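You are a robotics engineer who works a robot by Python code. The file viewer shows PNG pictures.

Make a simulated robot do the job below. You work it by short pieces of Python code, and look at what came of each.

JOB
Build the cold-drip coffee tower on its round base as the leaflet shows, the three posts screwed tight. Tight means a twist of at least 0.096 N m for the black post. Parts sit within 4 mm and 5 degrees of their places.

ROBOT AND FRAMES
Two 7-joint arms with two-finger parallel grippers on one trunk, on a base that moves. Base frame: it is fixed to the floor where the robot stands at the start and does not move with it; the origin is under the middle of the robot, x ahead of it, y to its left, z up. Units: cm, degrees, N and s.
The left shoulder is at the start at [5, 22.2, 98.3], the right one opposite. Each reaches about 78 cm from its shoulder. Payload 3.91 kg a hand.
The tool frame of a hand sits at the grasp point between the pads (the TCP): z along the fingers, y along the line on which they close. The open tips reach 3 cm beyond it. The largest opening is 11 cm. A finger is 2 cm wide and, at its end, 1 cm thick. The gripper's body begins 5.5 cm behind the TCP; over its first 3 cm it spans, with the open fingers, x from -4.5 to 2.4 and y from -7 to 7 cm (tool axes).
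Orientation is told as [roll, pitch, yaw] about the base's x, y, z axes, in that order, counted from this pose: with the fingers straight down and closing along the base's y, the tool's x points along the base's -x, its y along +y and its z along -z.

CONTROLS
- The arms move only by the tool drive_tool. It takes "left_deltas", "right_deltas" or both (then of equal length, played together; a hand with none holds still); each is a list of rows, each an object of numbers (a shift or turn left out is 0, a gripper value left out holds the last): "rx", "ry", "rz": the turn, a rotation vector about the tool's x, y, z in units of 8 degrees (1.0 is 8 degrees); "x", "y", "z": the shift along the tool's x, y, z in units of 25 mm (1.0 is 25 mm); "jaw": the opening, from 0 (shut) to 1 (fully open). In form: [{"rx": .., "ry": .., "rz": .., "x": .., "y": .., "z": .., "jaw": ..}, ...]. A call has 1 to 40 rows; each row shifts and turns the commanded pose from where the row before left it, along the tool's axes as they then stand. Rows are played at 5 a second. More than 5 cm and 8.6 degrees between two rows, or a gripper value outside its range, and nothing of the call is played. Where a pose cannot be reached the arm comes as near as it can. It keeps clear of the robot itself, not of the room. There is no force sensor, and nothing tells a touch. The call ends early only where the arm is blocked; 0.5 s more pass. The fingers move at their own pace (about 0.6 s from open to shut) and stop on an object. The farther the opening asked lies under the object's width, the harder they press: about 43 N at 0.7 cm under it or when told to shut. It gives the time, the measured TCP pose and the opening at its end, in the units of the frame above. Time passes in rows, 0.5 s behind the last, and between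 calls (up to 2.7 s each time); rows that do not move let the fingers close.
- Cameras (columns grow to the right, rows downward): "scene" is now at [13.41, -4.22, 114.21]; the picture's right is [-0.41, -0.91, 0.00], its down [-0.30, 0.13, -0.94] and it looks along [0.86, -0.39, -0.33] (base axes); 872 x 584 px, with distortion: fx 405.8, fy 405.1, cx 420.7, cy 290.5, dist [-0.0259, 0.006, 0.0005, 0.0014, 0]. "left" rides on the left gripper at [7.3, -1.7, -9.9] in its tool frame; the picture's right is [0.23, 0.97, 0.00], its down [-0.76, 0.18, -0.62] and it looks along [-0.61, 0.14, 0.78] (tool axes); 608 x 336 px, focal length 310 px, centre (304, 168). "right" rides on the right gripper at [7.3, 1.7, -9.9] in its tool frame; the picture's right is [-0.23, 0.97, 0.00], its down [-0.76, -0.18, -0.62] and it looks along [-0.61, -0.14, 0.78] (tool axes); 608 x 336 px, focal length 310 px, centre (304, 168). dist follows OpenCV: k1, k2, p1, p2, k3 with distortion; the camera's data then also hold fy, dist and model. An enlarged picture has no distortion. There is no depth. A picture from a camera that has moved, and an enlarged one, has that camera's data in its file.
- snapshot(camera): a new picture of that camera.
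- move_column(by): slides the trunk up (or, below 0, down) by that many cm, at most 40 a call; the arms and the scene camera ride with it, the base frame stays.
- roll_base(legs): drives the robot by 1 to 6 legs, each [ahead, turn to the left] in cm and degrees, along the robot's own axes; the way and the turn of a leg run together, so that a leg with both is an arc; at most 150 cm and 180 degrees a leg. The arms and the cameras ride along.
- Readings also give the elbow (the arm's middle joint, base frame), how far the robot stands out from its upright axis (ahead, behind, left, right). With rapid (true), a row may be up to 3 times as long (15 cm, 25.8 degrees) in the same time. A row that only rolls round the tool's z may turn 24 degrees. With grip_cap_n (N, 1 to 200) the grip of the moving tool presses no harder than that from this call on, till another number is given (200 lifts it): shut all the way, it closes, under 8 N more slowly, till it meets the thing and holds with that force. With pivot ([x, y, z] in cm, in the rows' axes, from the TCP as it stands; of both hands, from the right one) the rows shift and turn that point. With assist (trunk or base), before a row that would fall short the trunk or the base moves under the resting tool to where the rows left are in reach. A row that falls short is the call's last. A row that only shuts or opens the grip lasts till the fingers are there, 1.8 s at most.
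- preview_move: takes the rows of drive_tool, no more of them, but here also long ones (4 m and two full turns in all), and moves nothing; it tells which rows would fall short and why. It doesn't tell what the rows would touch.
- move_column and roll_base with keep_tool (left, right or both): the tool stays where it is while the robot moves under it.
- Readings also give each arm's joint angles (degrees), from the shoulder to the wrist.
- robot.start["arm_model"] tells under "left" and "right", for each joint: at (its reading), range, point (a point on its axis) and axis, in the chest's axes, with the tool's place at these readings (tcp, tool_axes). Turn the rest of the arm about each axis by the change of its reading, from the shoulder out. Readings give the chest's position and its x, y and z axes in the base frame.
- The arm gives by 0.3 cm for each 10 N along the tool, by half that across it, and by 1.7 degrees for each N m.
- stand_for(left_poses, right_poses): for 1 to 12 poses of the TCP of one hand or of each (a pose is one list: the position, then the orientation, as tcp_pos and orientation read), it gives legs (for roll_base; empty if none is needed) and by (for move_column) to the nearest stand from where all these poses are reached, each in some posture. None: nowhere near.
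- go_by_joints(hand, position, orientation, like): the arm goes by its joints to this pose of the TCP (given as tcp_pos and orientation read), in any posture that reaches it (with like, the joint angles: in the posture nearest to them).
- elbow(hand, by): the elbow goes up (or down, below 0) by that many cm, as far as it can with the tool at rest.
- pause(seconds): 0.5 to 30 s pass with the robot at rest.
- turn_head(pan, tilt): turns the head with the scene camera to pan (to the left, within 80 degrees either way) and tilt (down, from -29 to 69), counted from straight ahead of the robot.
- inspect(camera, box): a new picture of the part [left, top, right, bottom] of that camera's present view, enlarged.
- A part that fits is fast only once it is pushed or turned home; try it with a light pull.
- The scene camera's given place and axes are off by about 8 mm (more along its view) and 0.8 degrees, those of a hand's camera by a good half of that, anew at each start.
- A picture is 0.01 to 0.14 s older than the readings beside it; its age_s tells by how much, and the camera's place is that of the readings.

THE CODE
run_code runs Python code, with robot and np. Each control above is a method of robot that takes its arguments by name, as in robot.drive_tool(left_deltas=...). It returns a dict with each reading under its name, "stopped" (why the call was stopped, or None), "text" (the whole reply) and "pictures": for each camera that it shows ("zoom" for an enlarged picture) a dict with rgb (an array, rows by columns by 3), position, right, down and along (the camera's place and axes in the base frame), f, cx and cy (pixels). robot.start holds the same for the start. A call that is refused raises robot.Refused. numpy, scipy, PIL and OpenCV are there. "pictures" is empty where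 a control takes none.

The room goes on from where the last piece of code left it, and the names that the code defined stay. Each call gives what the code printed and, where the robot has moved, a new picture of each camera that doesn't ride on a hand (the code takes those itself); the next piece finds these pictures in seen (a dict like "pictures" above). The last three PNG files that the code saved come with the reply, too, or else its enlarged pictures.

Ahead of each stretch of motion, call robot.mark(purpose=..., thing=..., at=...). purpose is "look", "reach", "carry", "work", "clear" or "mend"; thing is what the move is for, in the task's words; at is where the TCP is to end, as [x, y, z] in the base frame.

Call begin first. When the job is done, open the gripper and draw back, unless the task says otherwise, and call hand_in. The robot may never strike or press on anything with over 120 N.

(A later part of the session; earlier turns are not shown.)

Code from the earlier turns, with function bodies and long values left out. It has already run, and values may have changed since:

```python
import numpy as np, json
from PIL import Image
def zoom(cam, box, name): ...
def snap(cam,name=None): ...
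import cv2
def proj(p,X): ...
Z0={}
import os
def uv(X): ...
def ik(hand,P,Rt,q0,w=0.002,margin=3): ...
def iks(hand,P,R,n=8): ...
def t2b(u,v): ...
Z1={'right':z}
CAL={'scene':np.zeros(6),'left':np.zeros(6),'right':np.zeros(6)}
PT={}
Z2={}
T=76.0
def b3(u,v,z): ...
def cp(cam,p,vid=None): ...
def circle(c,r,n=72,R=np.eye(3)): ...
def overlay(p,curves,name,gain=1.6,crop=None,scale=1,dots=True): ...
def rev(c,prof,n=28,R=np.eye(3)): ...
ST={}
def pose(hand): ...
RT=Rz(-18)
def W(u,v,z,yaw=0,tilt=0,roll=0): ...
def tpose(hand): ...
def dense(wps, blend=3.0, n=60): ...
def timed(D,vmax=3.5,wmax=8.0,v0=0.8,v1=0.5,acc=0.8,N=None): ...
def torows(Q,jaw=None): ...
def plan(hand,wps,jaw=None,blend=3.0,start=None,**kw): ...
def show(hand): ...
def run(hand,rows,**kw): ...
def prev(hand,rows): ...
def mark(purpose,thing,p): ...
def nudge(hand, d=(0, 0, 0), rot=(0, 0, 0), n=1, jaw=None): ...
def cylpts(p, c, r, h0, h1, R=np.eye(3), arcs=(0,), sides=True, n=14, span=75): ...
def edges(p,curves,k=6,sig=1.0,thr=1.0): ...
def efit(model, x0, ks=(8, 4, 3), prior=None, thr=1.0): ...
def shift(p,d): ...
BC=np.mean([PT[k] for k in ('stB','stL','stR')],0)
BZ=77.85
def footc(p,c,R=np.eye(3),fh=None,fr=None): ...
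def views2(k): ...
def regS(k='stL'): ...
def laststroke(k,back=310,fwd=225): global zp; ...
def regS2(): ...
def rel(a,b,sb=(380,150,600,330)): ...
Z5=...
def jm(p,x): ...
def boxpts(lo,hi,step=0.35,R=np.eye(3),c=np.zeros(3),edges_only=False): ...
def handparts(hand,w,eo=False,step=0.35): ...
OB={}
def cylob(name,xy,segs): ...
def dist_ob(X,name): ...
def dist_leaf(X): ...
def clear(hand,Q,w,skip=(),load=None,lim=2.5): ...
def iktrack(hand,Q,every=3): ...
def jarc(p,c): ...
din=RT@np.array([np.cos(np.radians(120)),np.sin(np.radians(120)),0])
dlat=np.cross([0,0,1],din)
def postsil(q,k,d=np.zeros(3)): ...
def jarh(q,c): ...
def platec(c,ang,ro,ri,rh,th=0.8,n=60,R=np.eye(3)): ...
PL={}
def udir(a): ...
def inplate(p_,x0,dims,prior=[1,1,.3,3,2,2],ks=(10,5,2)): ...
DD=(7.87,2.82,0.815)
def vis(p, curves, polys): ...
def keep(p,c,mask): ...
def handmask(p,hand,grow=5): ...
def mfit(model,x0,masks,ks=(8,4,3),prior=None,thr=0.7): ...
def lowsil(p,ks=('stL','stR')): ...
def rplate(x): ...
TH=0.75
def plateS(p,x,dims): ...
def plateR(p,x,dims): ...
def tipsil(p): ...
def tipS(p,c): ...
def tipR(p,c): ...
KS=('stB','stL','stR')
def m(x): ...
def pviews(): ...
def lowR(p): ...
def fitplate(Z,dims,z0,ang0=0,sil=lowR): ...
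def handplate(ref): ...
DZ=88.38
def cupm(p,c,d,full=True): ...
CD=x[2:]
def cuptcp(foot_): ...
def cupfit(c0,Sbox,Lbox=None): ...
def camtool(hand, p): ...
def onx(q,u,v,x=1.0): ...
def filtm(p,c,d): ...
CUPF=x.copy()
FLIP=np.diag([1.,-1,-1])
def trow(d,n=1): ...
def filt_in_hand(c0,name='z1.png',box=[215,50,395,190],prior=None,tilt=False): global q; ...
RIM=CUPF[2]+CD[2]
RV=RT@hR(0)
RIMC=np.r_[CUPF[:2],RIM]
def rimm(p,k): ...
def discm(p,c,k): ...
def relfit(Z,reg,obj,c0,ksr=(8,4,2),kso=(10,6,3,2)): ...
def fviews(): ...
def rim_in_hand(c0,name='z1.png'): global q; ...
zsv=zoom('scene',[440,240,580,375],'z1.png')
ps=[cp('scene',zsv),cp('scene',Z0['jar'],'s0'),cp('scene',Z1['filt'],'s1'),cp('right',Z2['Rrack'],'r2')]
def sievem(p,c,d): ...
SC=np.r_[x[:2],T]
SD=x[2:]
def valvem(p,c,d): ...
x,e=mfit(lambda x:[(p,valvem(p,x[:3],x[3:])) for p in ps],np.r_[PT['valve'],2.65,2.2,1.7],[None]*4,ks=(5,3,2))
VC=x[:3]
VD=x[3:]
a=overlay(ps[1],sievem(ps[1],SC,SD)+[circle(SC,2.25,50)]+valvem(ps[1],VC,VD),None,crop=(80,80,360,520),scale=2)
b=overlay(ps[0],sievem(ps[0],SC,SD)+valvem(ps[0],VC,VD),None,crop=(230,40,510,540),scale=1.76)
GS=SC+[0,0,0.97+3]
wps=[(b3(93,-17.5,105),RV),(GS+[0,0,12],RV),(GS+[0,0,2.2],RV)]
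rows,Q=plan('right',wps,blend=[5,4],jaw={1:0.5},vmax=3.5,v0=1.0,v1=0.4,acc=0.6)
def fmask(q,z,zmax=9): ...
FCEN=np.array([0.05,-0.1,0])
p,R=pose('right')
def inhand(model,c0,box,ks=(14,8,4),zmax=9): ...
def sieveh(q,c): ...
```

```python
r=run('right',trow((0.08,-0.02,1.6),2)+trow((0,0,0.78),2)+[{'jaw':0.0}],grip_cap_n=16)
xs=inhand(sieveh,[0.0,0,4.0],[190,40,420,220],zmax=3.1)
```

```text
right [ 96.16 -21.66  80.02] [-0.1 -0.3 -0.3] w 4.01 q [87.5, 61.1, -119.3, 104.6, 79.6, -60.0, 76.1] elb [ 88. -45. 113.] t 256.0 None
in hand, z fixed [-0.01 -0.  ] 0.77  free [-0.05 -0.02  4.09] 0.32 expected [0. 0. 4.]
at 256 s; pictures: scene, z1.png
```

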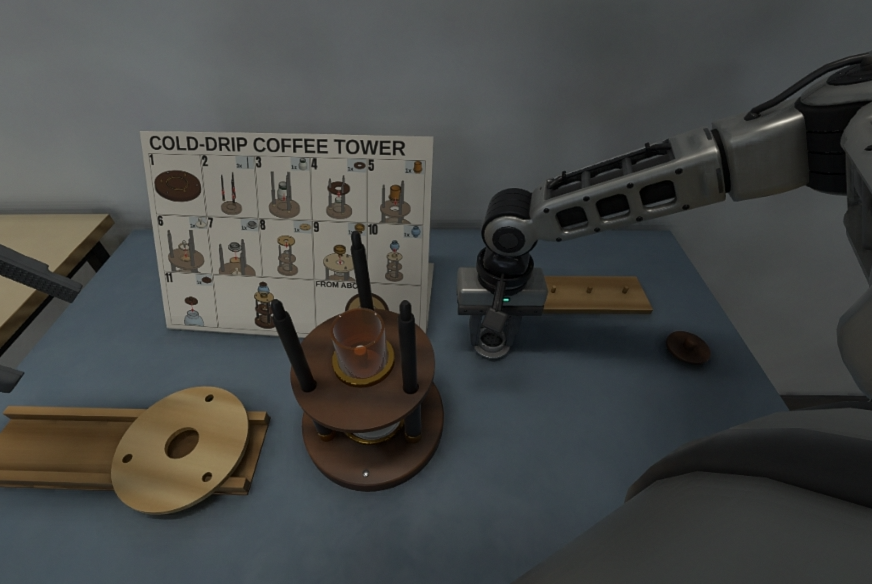

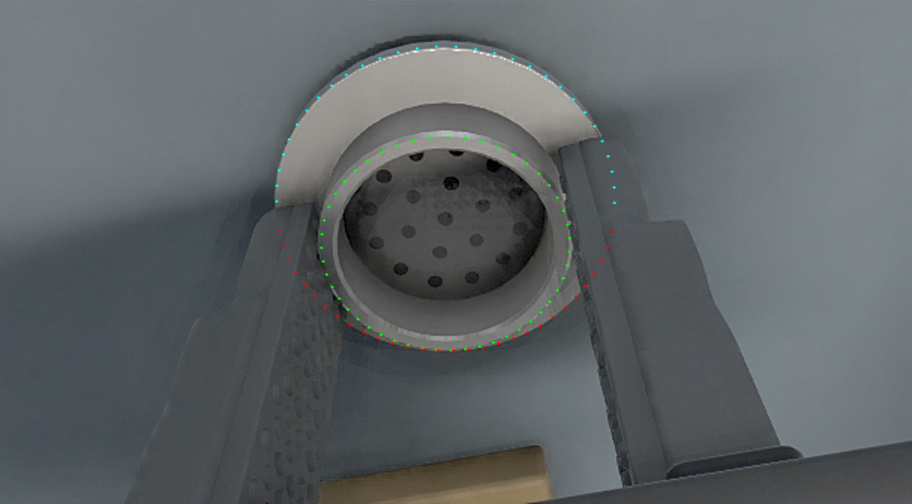

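```python
p,R=pose('right')
hov=np.r_[CUPF[:2],RIM+0.6+4.05]
wps=[(p+[0,0,8],R),(np.r_[BC[:2],102.5]-12.5*din,R),(hov+[0,0,2.2],R),(hov,R)]
rows,Q=plan('right',wps,blend=[4,4,1.8],vmax=3.0,v0=0.4,v1=0.3,acc=0.45)
spts=np.vstack([circle([0,0,4.05],2.3,40),circle([0,0,3.45],2.9,40),circle([0,0,3.2],2.9,40)])
clear('right',Q,4.0,skip=('sieve',),load=spts,lim=3)
mark('carry','the steel sieve',hov-[0,0,1.18])
r=run('right',rows)
def rimm2(p,k):
    if k=='L': return rimm(p,k)
    if k=='R': return cylpts(p,CUPF,CD[3],0,0,arcs=(CD[5],),sides=False,n=30,span=110)+cylpts(p,RIMC,2.69,0,0,arcs=(0,),sides=False,n=24,span=50)
    return cylpts(p,CUPF,CD[3],0,0,arcs=(CD[4],CD[5]),sides=False,n=24)+cylpts(p,RIMC,2.69,0,0,arcs=(0,),sides=False,n=24,span=55)
def sievew(p,c,k):
    if k=='L': return cylpts(p,c,2.9,0.62,0.8,arcs=(0.6,),n=24)+cylpts(p,c,2.25,0.1,0.5,arcs=(0,),n=16)
    return cylpts(p,c,2.9,0,0,arcs=((0.6,2.88,'near'),),sides=False,n=30,span=80)+cylpts(p,c,2.0,0,0,arcs=((1.94,1.79,'far'),(1.94,1.79,'near')),sides=False,n=20,span=55)
p,R=pose('right'); x=relfit(fviews(),rimm2,sievew,p+R@[0,0,4.05],kso=(8,5,3,2)); print('sieve minus rim',(uv(x)-uv(RIMC)).round(2))
```

```text
clear: [(-0.04, 'load', 'table', 0), (0.58, 'load', 'cup', 18), (1.01, 'finger', 'table', 0), (1.63, 'finger', 'cup', 18), (1.72, 'load', 'stB', 14), (1.8, 'load', 'stR', 14), (2.15, 'finger', 'stR', 16), (2.24, 'finger', 'stB', 13), (2.33, 'finger', 'stL', 17), (2.77, 'load', 'stL', 18), (2.92, 'body', 'stL', 18), (2.92, 'body', 'stR', 18)]
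right [83.73 -5.44 99.21] [ 0.1 -0.5 -0.4] w 3.96 q [107.3, 36.0, -103.8, 118.7, 100.2, -80.5, 109.7] elb [ 91. -33. 123.] t 260.0 None
R [-3.   6.3] 0.52 S [-0.5 -2.9] 0.38 L [1.1 2.4] 0.31 res 0.78
sieve minus rim [-0.29 -0.17  0.45]
at 260 s; pictures: scene, z1.png, z2.png, z3.png
```

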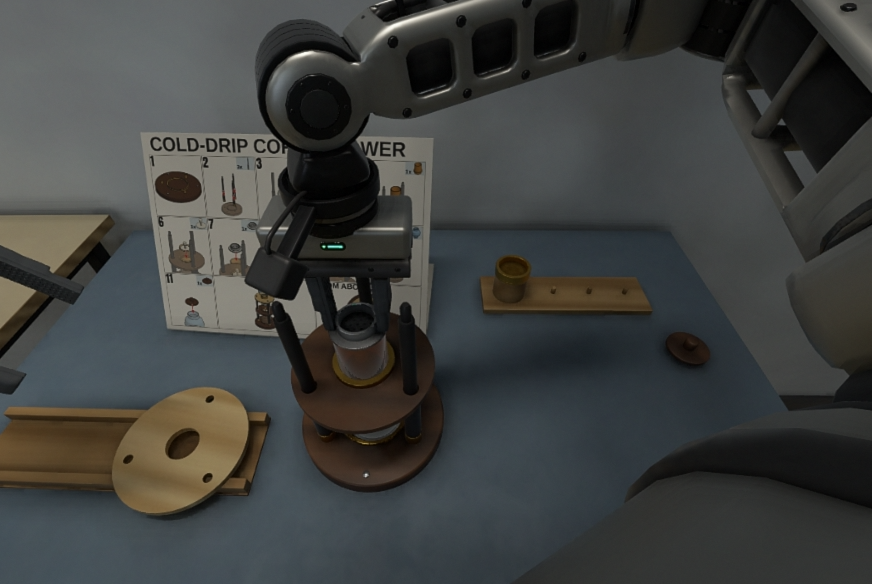

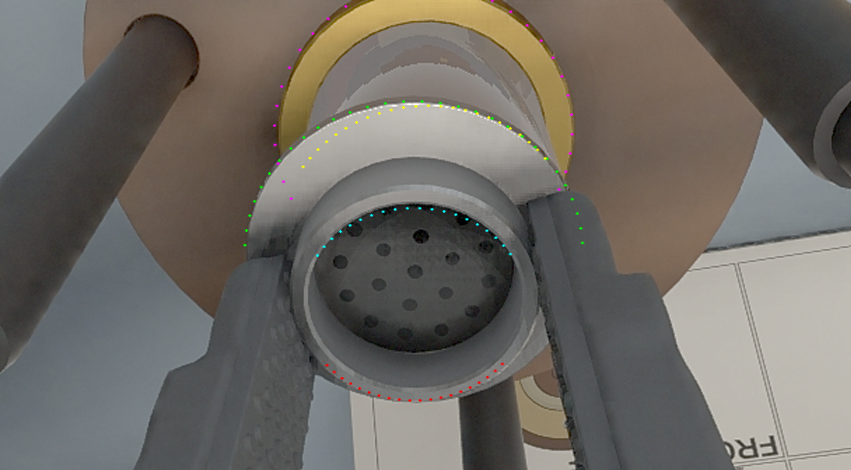

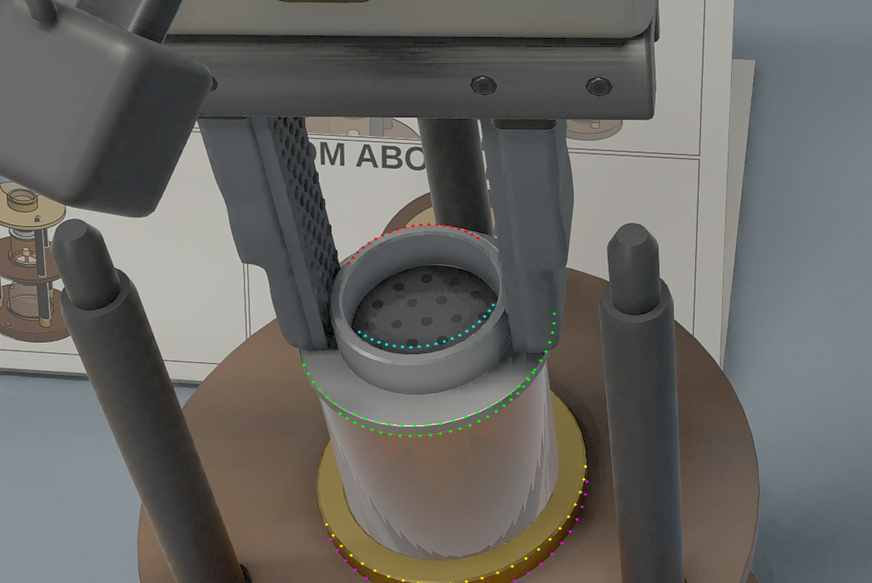

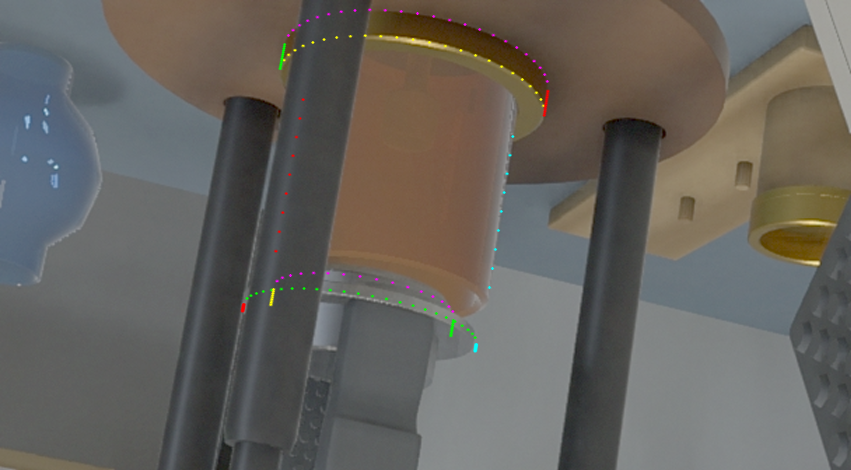

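```python
r=run('right',nudge('right',(0.22,0.1,-0.2),n=2))
def sievew(p,c,k):
    if k=='L': return cylpts(p,c,2.9,0.62,0.8,arcs=(0.6,),n=24)+cylpts(p,c,2.25,0.1,0.5,arcs=(0,),n=16)
    return cylpts(p,c,2.9,0,0,arcs=((0.6,2.88,'near'),),sides=False,n=30,span=80)+cylpts(p,c,2.0,0,0,arcs=((1.94,2.02,'far'),(1.94,1.75,'near'),(0.84,2.02,'near')),sides=False,n=20,span=55)
def rimm2(p,k):
    if k=='L': return rimm(p,k)
    if k=='R': return cylpts(p,CUPF,CD[3],0,0,arcs=((CD[5],3.35,'near'),(CD[5],2.72,'near')),sides=False,n=30,span=75)
    return cylpts(p,CUPF,CD[3],0,0,arcs=(CD[4],CD[5]),sides=False,n=24)
x=relfit(fviews(),rimm2,sievew,np.r_[RIMC[:2],RIM+0.25],kso=(6,4,3,2)); print('sieve minus rim',(uv(x)-uv(RIMC)).round(2))
```

```text
right [83.93 -5.4  99.1 ] [ 0.1 -0.5 -0.4] w 3.96 q [107.1, 36.1, -104.0, 118.3, 100.0, -80.5, 109.2] elb [ 91. -33. 123.] t 260.5 None
R [0.7 2.6] 0.57 S [-0.5 -2.5] 0.21 L [1.2 2.5] 0.29 res 0.73
sieve minus rim [-0.   -0.11  0.14]
at 261 s; pictures: scene, z1.png, z2.png, z3.png
```

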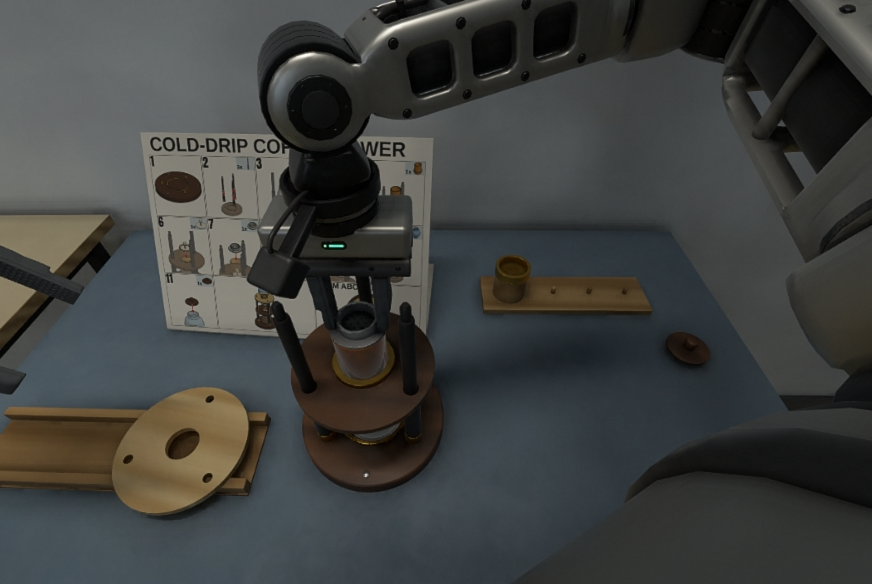

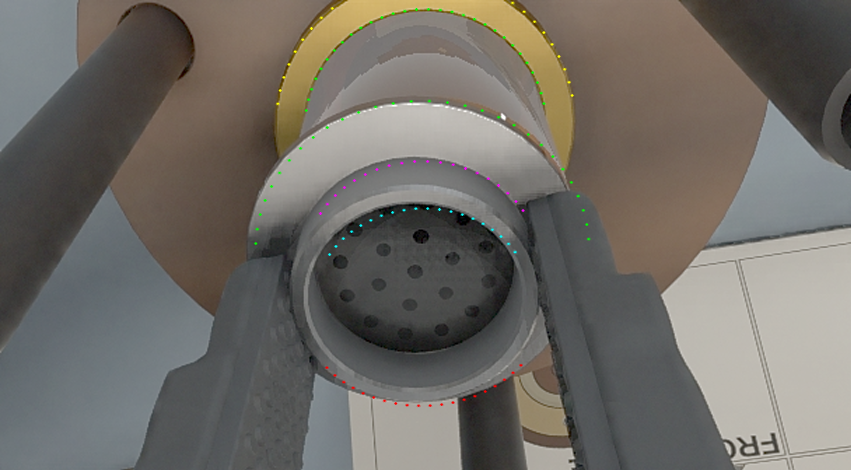

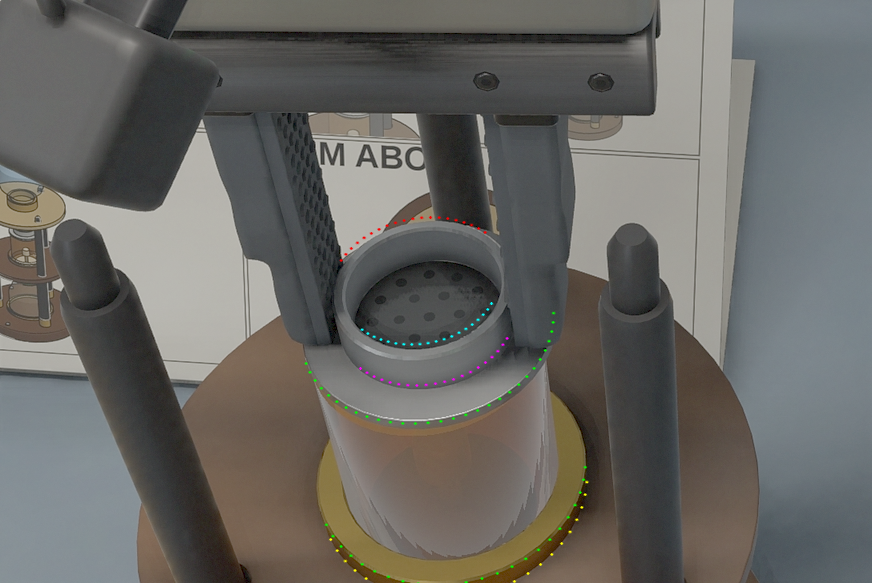

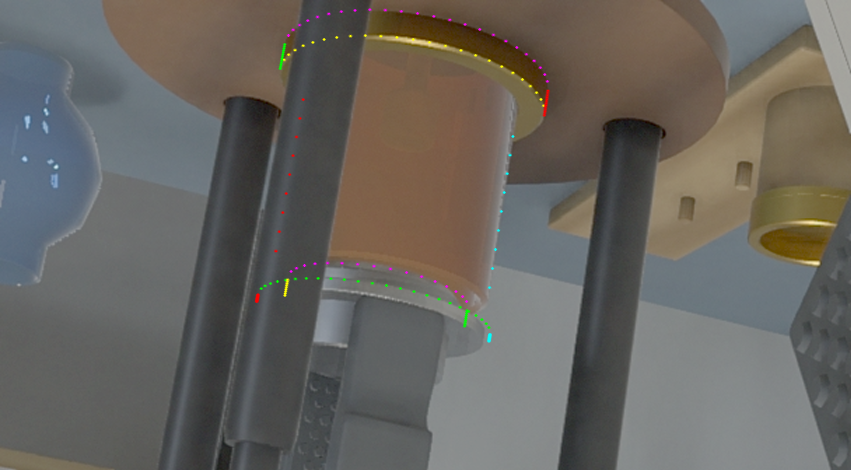

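```python
r=run('right',nudge('right',(0.0,0.13,-0.03))+nudge('right',(0,0,-0.85),n=4))
x=relfit(fviews(),rimm2,sievew,np.r_[RIMC[:2],RIM-0.58],kso=(6,4,3,2)); print('sieve minus rim',(uv(x)-uv(RIMC)).round(2)); os.remove('z1.png')
```

```text
right [83.98 -5.25 98.38] [ 0.1 -0.5 -0.4] w 3.96 q [106.1, 35.6, -104.4, 117.9, 98.9, -79.9, 109.3] elb [ 91. -33. 122.] t 261.7 None
R [-0.7  7.1] 0.52 S [-0.9 -2.3] 0.19 L [0.5 2.5] 0.28 res 0.28
sieve minus rim [-0.04  0.05 -0.6 ]
at 262 s; pictures: scene, z2.png, z3.png
```

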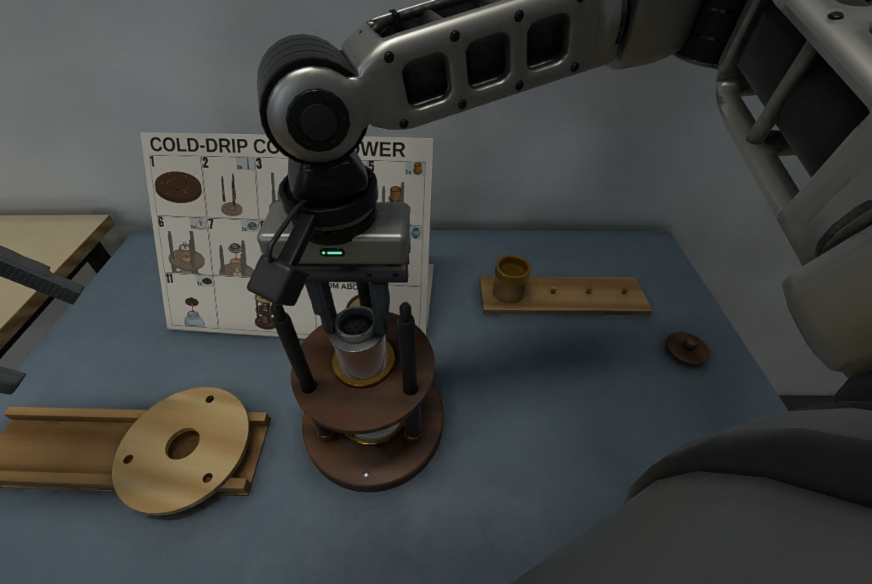

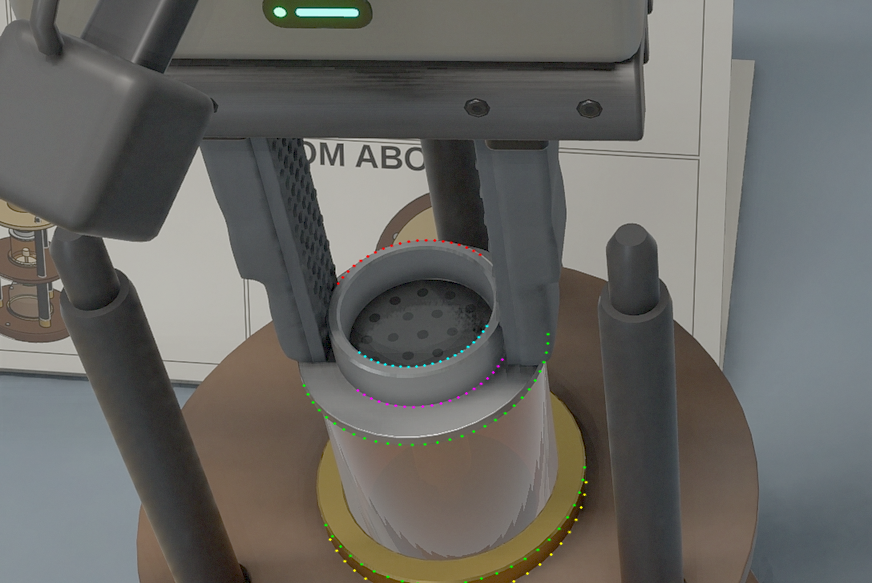

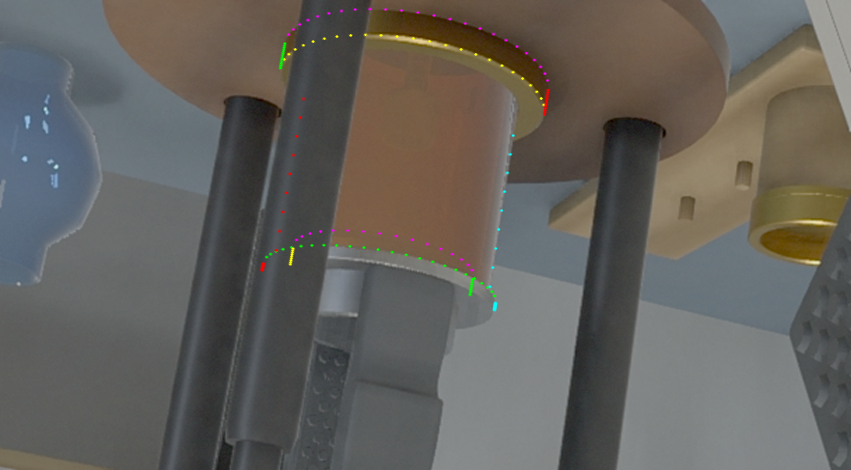

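```python
cylob('sieve',CUPF,[(RIM,RIM+0.25,2.9),(RIM,RIM+1.4,2.0)])
p,R=pose('right')
wps=[(np.r_[p[:2],107.5],RV),W(87,-17,107.5,55,22),W(87.5,-27,102,100,58)]
rows,Q=plan('right',wps,blend=[2.5,5],jaw={7:0.72},vmax=3.3,wmax=8.3,v0=0.5,v1=0.8,acc=0.6)
clear('right',Q,[5.0]*7+[7.9]*(len(Q)-7),lim=3); prev('right',rows)
mark('clear','the steel sieve',Q[-1][0])
r=run('right',[{'jaw':0.455}]+rows)
Zs={'S':zoom('scene',[290,250,430,385],'z2.png'),'L':zoom('left',[250,85,360,175],'z3.png')}
x=relfit(Zs,rimm2,sievew,np.r_[RIMC[:2],RIM-0.58],kso=(6,4,3,2)); print('sieve minus rim',(uv(x)-uv(RIMC)).round(2)); os.remove('z3.png')
Zt={'R':zoom('right',[225,70,405,170],'z3.png')}
```

```text
clear: [(0.28, 'finger', 'sieve', 0), (0.52, 'finger', 'cup', 0), (1.93, 'body', 'stR', 0), (1.99, 'body', 'stL', 0), (2.09, 'finger', 'stR', 0), (2.17, 'finger', 'stL', 0), (2.35, 'bulge', 'stB', 0)]
20 rows: every row is in reach
right [ 87.68 -27.04 101.98] [  0.  -58.  100.2] w 7.88 q [114.9, 115.2, -114.9, 123.9, 133.1, -67.7, -69.8] elb [ 67. -60. 110.] t 266.6 None
S [-0.3 -2.7] 0.2 L [0.9 2.6] 0.29 res 0.26
sieve minus rim [ 0.05 -0.11 -0.6 ]
at 267 s; pictures: scene, z1.png, z2.png, z3.png
```

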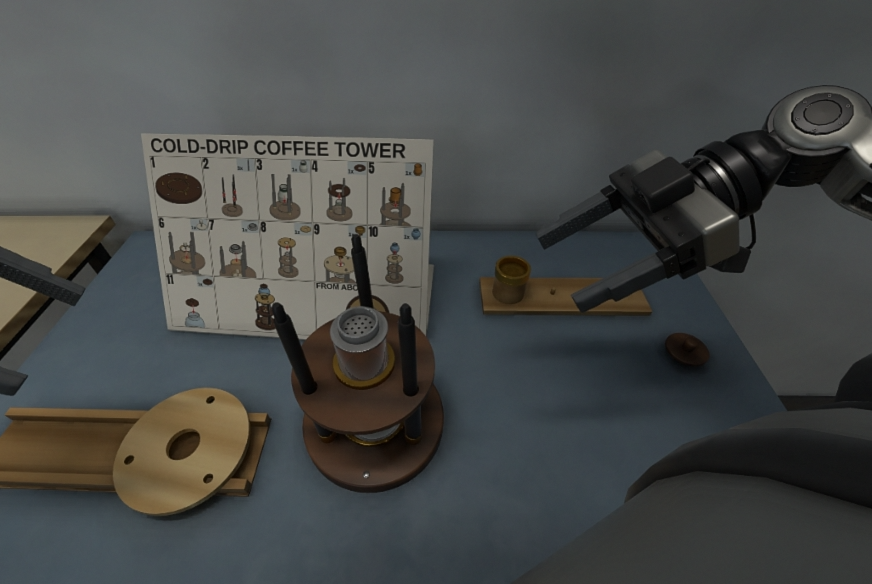

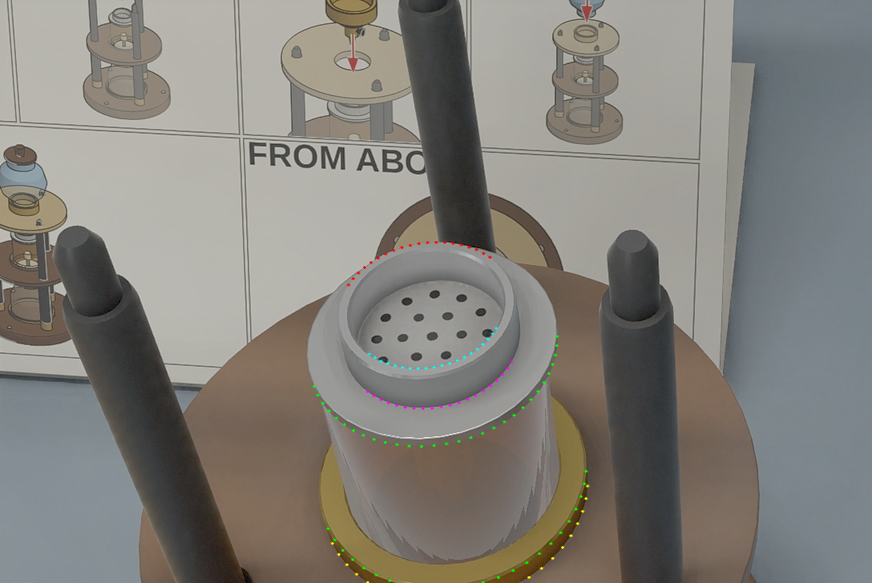

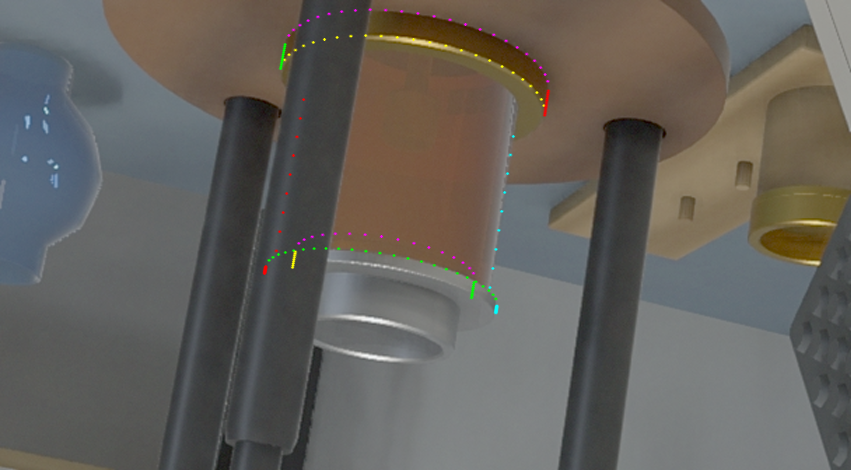

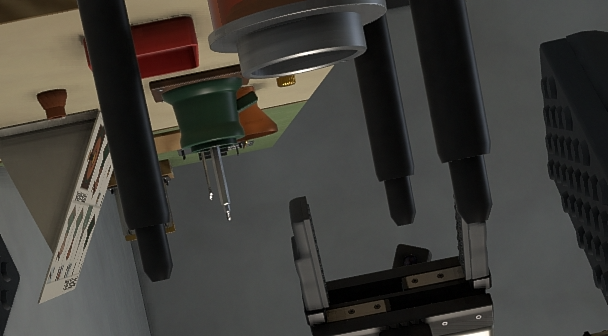

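```python
def postsS(p,hs=((13,21.5),)):
    out=[]
    for k in KS:
        for a_,b_ in hs: out+=cylpts(p,np.r_[PT[k][:2],BZ],0.7,a_,b_,arcs=(),n=24)
    return out
zS=zoom('scene',[262,215,452,450],'z1.png'); pS=cp('scene',zS)
refS=lambda p:[circle(np.r_[PT[k][:2],102.2]+RT@np.array([-.04,.04,0]),0.27,16) for k in KS]+footc(p,np.r_[PT['stR'][:2],BZ])[:1]+footc(p,np.r_[PT['stL'][:2],BZ])[:1]
d,e=mfit(lambda x:[(shift(pS,x),refS(pS))],[0,0],[None],ks=(5,3,2)); pS=shift(pS,d); print(d,e)
zL=zoom('left',[240,50,380,200],'z2.png'); pL=cp('left',zL)
d,e=mfit(lambda x:[(shift(pL,x),postsS(pL))],[0,0],[None],ks=(5,3,2),prior=[5,1]); pL=shift(pL,d); print(d,e)
cur=[]
for nm,z_,mod in (('plate',DZ,lambda p,c,k:(plateS(p,np.r_[c,0,0,0],DD)[:1] if k=='S' else cylpts(p,c,7.87,0.1,TH-.1,arcs=(0,TH),n=40))),
                  ('cup',CUPF[2],lambda p,c,k:cylpts(p,c,CD[3],CD[4],CD[5],arcs=(CD[4],CD[5]),n=24)),('sieve',RIM-0.6,sievew)):
    x,e=mfit(lambda x:[(pS,mod(pS,x,'S')),(pL,mod(pL,x,'L'))],np.r_[BC[:2],z_],[None,None],ks=(7,4,2)); print(nm,(uv(x)-uv(BC))[:2].round(2),x[2].round(2),round(e,2)); cur.append((mod,x))
overlay(pS,sum([m_(pS,x_,'S') for m_,x_ in cur],[])+refS(pS),'z1.png',scale=1.6,crop=(180,0,700,583)); _=overlay(pL,sum([m_(pL,x_,'L') for m_,x_ in cur],[])+postsS(pL),'z2.png',scale=2.2,crop=(120,0,480,336))
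```

```text
[-0.19174699 -0.00005866] 0.2829984824743952
[-0.30042309 -0.14699162] 0.24859872437362246
plate [ 0.04 -0.03] 88.45 0.29
cup [ 0.15 -0.11] 87.53 0.31
sieve [ 0.2  -0.22] 94.32 0.43
at 267 s; pictures: z1.png, z2.png
```

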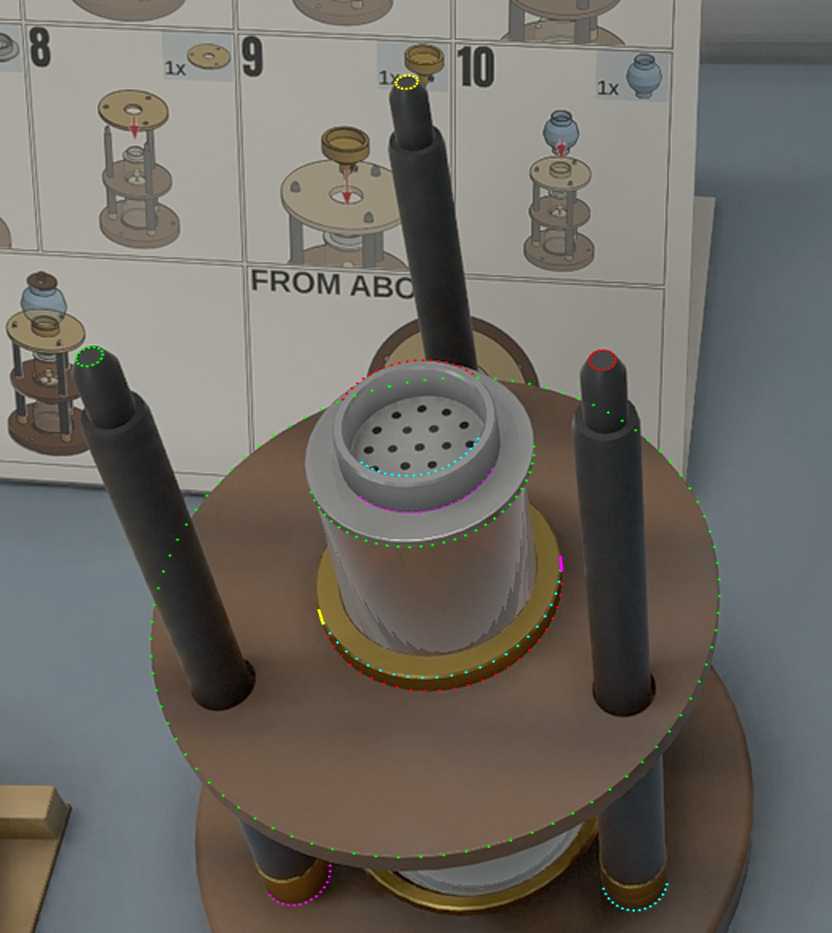

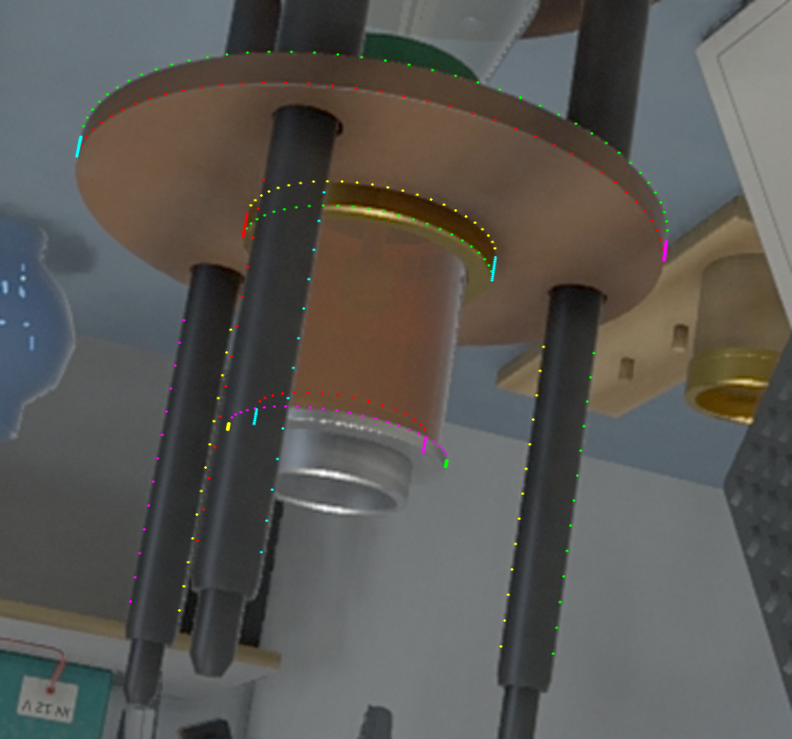

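```python
zR=zoom('right',[215,0,415,165],'z1.png'); pR=cp('right',zR)
refR=lambda p:postsS(p,((14,22),))+[c for k in KS for c in cylpts(p,np.r_[PT[k][:2],BZ],0.3,0,0,arcs=((24.35,0.25,'near'),),sides=False,n=6,span=60)]
d,e=mfit(lambda x:[(shift(pR,x),refR(pR))],[0,0],[None],ks=(8,5,3,2)); pR=shift(pR,d); print(d,e)
sR=lambda p,c:cylpts(p,c,2.9,0.62,0.8,arcs=(0.6,(0.82,2.88,'near')),n=24,span=85)+cylpts(p,c,2.02,1.0,1.8,arcs=((1.94,2.0,'far'),),n=16)
cR=lambda p,c:cylpts(p,c,CD[3],CD[4],CD[5],arcs=(CD[4],CD[5]),n=24,span=85)
x,e=mfit(lambda x:[(pS,sievew(pS,x,'S')),(pL,sievew(pL,x,'L')),(pR,sR(pR,x))],cur[2][1],[None]*3,ks=(6,4,2)); print('sieve',(uv(x)-uv(BC))[:2].round(2),x[2].round(2),e)
y,e=mfit(lambda y:[(pR,sR(pR,np.r_[x[:2]+t2b(y[0],0),y[1]]))],[0,x[2]],[None],ks=(6,4,2)); print('right view alone, u',(uv(x)-uv(BC))[0]+y[0],y[1],e)
_=overlay(pR,sR(pR,x)+cR(pR,cur[1][1])+refR(pR),'z1.png',scale=2.2,crop=(90,0,500,336))
```

```text
[-4.05904202 -0.15923682] 0.5047883122913757
sieve [ 0.17 -0.22] 94.35 0.4460452148879146
right view alone, u 0.15809643220746283 94.3547462766918 0.2659416331486707
at 267 s; pictures: z1.png
```

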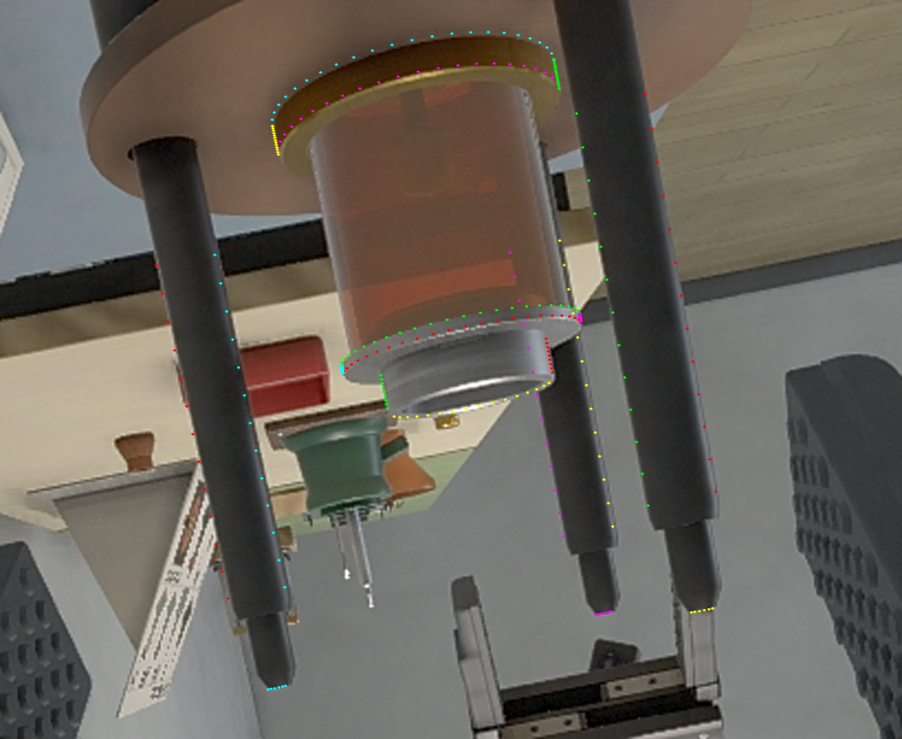

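```python
import inspect as _i
print(PL['light']); print(OB.keys())
s=snap('scene'); l=snap('left'); r=snap('right')
```

```text
[ 80.28735071  -7.43854571  78.62711085 -10.08714732   7.87821406   1.9950126    0.54788326]
dict_keys(['stB', 'stL', 'stR', 'base', 'jar', 'cup', 'globe', 'lid', 'sieve', 'valve', 'light', 'darkp'])
at 267 s; pictures: none, as the robot has not moved
```

```python
s=snap('scene','s.png'); l=snap('left','l.png'); r=snap('right','r.png')
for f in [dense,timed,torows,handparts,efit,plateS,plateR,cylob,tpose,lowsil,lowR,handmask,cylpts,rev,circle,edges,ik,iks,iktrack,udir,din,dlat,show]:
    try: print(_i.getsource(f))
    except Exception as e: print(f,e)
print(CAL)
```

```text
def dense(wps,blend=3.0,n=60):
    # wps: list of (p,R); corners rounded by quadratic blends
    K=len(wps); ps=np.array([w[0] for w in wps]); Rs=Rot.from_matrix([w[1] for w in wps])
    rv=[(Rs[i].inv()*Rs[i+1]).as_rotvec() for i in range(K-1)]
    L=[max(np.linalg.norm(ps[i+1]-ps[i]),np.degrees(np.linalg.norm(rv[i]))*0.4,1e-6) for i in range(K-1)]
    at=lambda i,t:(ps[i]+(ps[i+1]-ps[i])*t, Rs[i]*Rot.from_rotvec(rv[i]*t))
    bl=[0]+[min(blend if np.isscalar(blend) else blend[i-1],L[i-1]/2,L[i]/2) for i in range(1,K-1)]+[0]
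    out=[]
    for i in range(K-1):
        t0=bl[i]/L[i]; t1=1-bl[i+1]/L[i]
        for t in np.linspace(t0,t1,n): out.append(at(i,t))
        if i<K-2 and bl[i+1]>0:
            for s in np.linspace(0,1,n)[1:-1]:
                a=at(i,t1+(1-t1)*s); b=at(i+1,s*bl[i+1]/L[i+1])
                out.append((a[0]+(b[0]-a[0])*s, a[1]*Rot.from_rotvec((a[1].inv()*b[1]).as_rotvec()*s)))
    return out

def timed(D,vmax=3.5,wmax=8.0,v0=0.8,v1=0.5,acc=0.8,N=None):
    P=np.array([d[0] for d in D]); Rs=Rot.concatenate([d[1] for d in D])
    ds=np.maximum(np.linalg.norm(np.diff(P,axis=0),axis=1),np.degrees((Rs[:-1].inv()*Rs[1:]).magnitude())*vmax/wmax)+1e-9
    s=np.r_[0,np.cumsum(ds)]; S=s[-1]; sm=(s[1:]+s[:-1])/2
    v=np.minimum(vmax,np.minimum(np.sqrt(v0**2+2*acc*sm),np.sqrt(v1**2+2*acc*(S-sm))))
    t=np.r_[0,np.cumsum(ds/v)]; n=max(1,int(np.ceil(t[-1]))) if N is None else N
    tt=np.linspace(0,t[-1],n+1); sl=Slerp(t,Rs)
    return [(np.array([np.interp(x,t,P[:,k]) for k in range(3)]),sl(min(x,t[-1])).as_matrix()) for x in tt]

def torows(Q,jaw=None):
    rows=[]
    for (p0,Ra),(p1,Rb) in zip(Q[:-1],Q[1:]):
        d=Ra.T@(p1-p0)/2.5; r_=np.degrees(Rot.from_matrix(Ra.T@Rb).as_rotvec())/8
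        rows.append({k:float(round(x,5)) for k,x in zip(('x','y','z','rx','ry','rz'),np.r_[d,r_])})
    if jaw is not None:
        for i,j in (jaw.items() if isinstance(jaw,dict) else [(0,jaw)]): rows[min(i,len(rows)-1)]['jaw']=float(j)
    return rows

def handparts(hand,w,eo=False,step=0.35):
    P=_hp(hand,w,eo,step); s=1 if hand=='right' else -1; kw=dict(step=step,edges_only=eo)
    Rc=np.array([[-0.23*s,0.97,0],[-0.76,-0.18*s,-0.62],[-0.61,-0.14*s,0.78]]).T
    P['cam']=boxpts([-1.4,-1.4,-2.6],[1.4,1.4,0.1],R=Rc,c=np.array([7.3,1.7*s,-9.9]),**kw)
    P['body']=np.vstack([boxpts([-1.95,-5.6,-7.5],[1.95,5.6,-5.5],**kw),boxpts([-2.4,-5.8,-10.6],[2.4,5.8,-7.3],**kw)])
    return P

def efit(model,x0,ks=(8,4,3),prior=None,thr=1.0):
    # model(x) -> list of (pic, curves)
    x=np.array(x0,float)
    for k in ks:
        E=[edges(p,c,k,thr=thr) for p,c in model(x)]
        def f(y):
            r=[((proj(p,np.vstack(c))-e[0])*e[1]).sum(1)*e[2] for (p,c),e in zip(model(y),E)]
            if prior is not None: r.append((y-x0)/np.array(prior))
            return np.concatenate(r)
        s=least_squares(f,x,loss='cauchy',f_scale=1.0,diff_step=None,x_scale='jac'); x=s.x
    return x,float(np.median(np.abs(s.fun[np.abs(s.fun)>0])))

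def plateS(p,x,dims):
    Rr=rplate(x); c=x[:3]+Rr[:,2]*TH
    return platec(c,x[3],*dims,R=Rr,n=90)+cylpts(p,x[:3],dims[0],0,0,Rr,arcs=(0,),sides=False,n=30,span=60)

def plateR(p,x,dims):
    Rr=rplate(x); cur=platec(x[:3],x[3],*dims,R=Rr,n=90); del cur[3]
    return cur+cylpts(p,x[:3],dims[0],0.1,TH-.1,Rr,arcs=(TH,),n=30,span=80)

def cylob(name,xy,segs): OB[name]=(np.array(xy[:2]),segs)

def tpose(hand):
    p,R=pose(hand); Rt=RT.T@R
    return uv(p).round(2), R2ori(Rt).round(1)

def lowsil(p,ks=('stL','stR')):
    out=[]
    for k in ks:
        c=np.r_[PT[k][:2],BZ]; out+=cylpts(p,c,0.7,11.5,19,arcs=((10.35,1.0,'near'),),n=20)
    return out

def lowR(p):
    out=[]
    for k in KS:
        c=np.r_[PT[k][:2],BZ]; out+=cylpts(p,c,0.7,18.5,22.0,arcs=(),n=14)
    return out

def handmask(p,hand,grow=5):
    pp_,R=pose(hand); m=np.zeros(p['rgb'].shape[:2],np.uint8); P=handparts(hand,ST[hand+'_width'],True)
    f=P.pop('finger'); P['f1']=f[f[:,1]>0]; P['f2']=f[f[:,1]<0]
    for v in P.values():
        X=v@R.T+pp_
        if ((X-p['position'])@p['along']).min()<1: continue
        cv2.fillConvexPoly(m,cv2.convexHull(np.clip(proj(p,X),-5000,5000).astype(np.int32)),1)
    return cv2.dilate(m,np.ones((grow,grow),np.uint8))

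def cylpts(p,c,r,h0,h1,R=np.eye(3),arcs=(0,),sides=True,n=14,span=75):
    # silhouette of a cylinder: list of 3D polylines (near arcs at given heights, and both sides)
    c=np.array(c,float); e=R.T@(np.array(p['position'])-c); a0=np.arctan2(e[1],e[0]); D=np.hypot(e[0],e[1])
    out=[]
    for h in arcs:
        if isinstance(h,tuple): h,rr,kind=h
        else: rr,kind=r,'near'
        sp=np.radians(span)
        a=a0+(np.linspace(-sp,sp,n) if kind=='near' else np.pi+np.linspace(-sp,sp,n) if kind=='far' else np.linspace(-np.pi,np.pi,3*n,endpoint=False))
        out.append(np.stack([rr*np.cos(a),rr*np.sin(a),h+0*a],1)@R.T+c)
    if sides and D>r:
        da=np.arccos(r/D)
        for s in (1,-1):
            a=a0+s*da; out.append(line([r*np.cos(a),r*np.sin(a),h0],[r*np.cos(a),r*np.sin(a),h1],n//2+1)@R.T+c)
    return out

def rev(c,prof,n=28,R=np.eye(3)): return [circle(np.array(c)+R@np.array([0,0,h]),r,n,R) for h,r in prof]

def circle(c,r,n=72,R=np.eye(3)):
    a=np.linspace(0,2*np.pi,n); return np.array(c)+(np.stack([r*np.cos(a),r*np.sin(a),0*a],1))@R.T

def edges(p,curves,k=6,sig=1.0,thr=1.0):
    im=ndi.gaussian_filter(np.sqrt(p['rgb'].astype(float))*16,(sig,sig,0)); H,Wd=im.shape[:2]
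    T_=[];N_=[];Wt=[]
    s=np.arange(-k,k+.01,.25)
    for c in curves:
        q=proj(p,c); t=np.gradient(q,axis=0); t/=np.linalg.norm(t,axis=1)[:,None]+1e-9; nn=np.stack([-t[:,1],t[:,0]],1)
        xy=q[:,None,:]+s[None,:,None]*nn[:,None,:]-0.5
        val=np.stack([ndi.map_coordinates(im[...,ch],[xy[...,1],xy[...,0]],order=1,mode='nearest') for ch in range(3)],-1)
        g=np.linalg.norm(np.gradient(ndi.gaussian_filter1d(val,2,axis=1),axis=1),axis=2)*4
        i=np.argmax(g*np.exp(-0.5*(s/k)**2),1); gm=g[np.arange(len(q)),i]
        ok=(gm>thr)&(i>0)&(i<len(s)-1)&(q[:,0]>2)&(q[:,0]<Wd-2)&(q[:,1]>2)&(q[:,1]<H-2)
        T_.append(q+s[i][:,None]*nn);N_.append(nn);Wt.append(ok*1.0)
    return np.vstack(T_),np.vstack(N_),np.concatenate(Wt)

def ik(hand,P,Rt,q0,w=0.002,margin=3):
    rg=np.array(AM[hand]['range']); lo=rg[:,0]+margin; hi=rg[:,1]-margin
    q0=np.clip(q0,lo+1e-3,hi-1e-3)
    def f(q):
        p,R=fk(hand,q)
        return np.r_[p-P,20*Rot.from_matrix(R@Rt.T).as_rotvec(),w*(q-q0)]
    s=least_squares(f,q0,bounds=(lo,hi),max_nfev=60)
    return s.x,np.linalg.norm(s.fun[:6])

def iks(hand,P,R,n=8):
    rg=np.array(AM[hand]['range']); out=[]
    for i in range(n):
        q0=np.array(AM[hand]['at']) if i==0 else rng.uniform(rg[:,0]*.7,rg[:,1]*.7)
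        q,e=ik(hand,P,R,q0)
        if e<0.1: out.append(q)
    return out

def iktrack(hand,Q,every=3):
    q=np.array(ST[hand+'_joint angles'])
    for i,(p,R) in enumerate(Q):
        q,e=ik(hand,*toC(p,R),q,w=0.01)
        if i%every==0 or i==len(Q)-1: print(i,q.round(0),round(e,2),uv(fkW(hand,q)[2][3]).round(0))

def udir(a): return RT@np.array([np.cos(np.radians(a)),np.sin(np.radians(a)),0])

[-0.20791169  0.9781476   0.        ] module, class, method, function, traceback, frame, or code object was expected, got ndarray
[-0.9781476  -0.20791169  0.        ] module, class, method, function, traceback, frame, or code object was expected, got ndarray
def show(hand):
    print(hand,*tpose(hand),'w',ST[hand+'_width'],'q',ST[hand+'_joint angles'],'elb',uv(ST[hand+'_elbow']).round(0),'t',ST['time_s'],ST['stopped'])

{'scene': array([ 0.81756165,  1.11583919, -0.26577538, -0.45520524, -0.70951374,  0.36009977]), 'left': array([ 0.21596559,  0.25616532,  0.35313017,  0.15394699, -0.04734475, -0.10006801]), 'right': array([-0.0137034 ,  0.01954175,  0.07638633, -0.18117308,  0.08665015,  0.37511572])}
at 267 s; pictures: s.png, l.png, r.png
```

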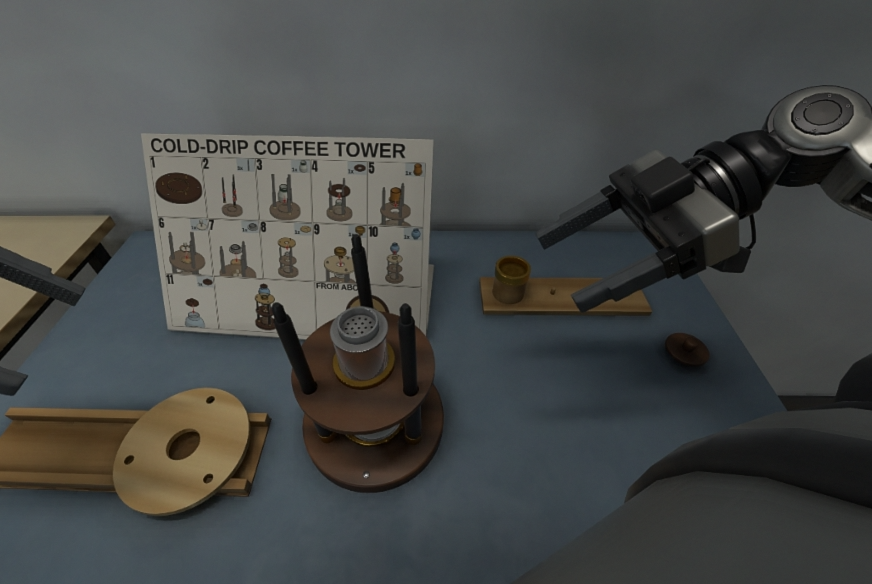

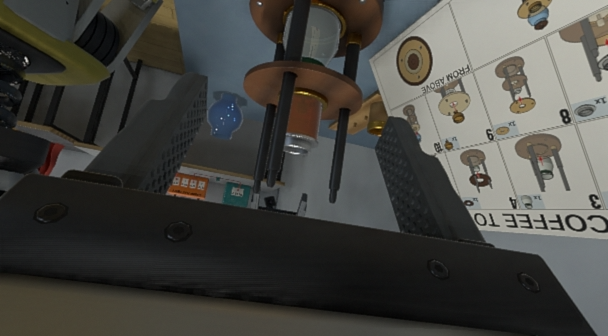

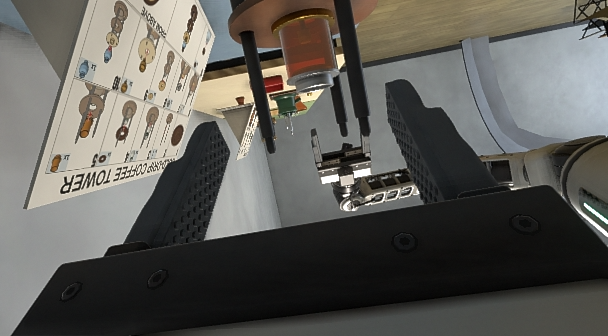

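```python
a=zoom('scene',[255,215,435,335],'z1.png'); b=zoom('scene',[160,265,320,340],'z2.png'); c=zoom('scene',[90,370,290,530],'z3.png')
x,e,cur=None,None,None
P_=PL['light']; pc=cp('scene',c)
overlay(pc,platec(P_[:3],P_[3],*P_[4:7]),'z3.png',scale=1.2)
print(c['rgb'].shape)
```

```text
(583, 872, 3)
at 267 s; pictures: z1.png, z2.png, z3.png
```

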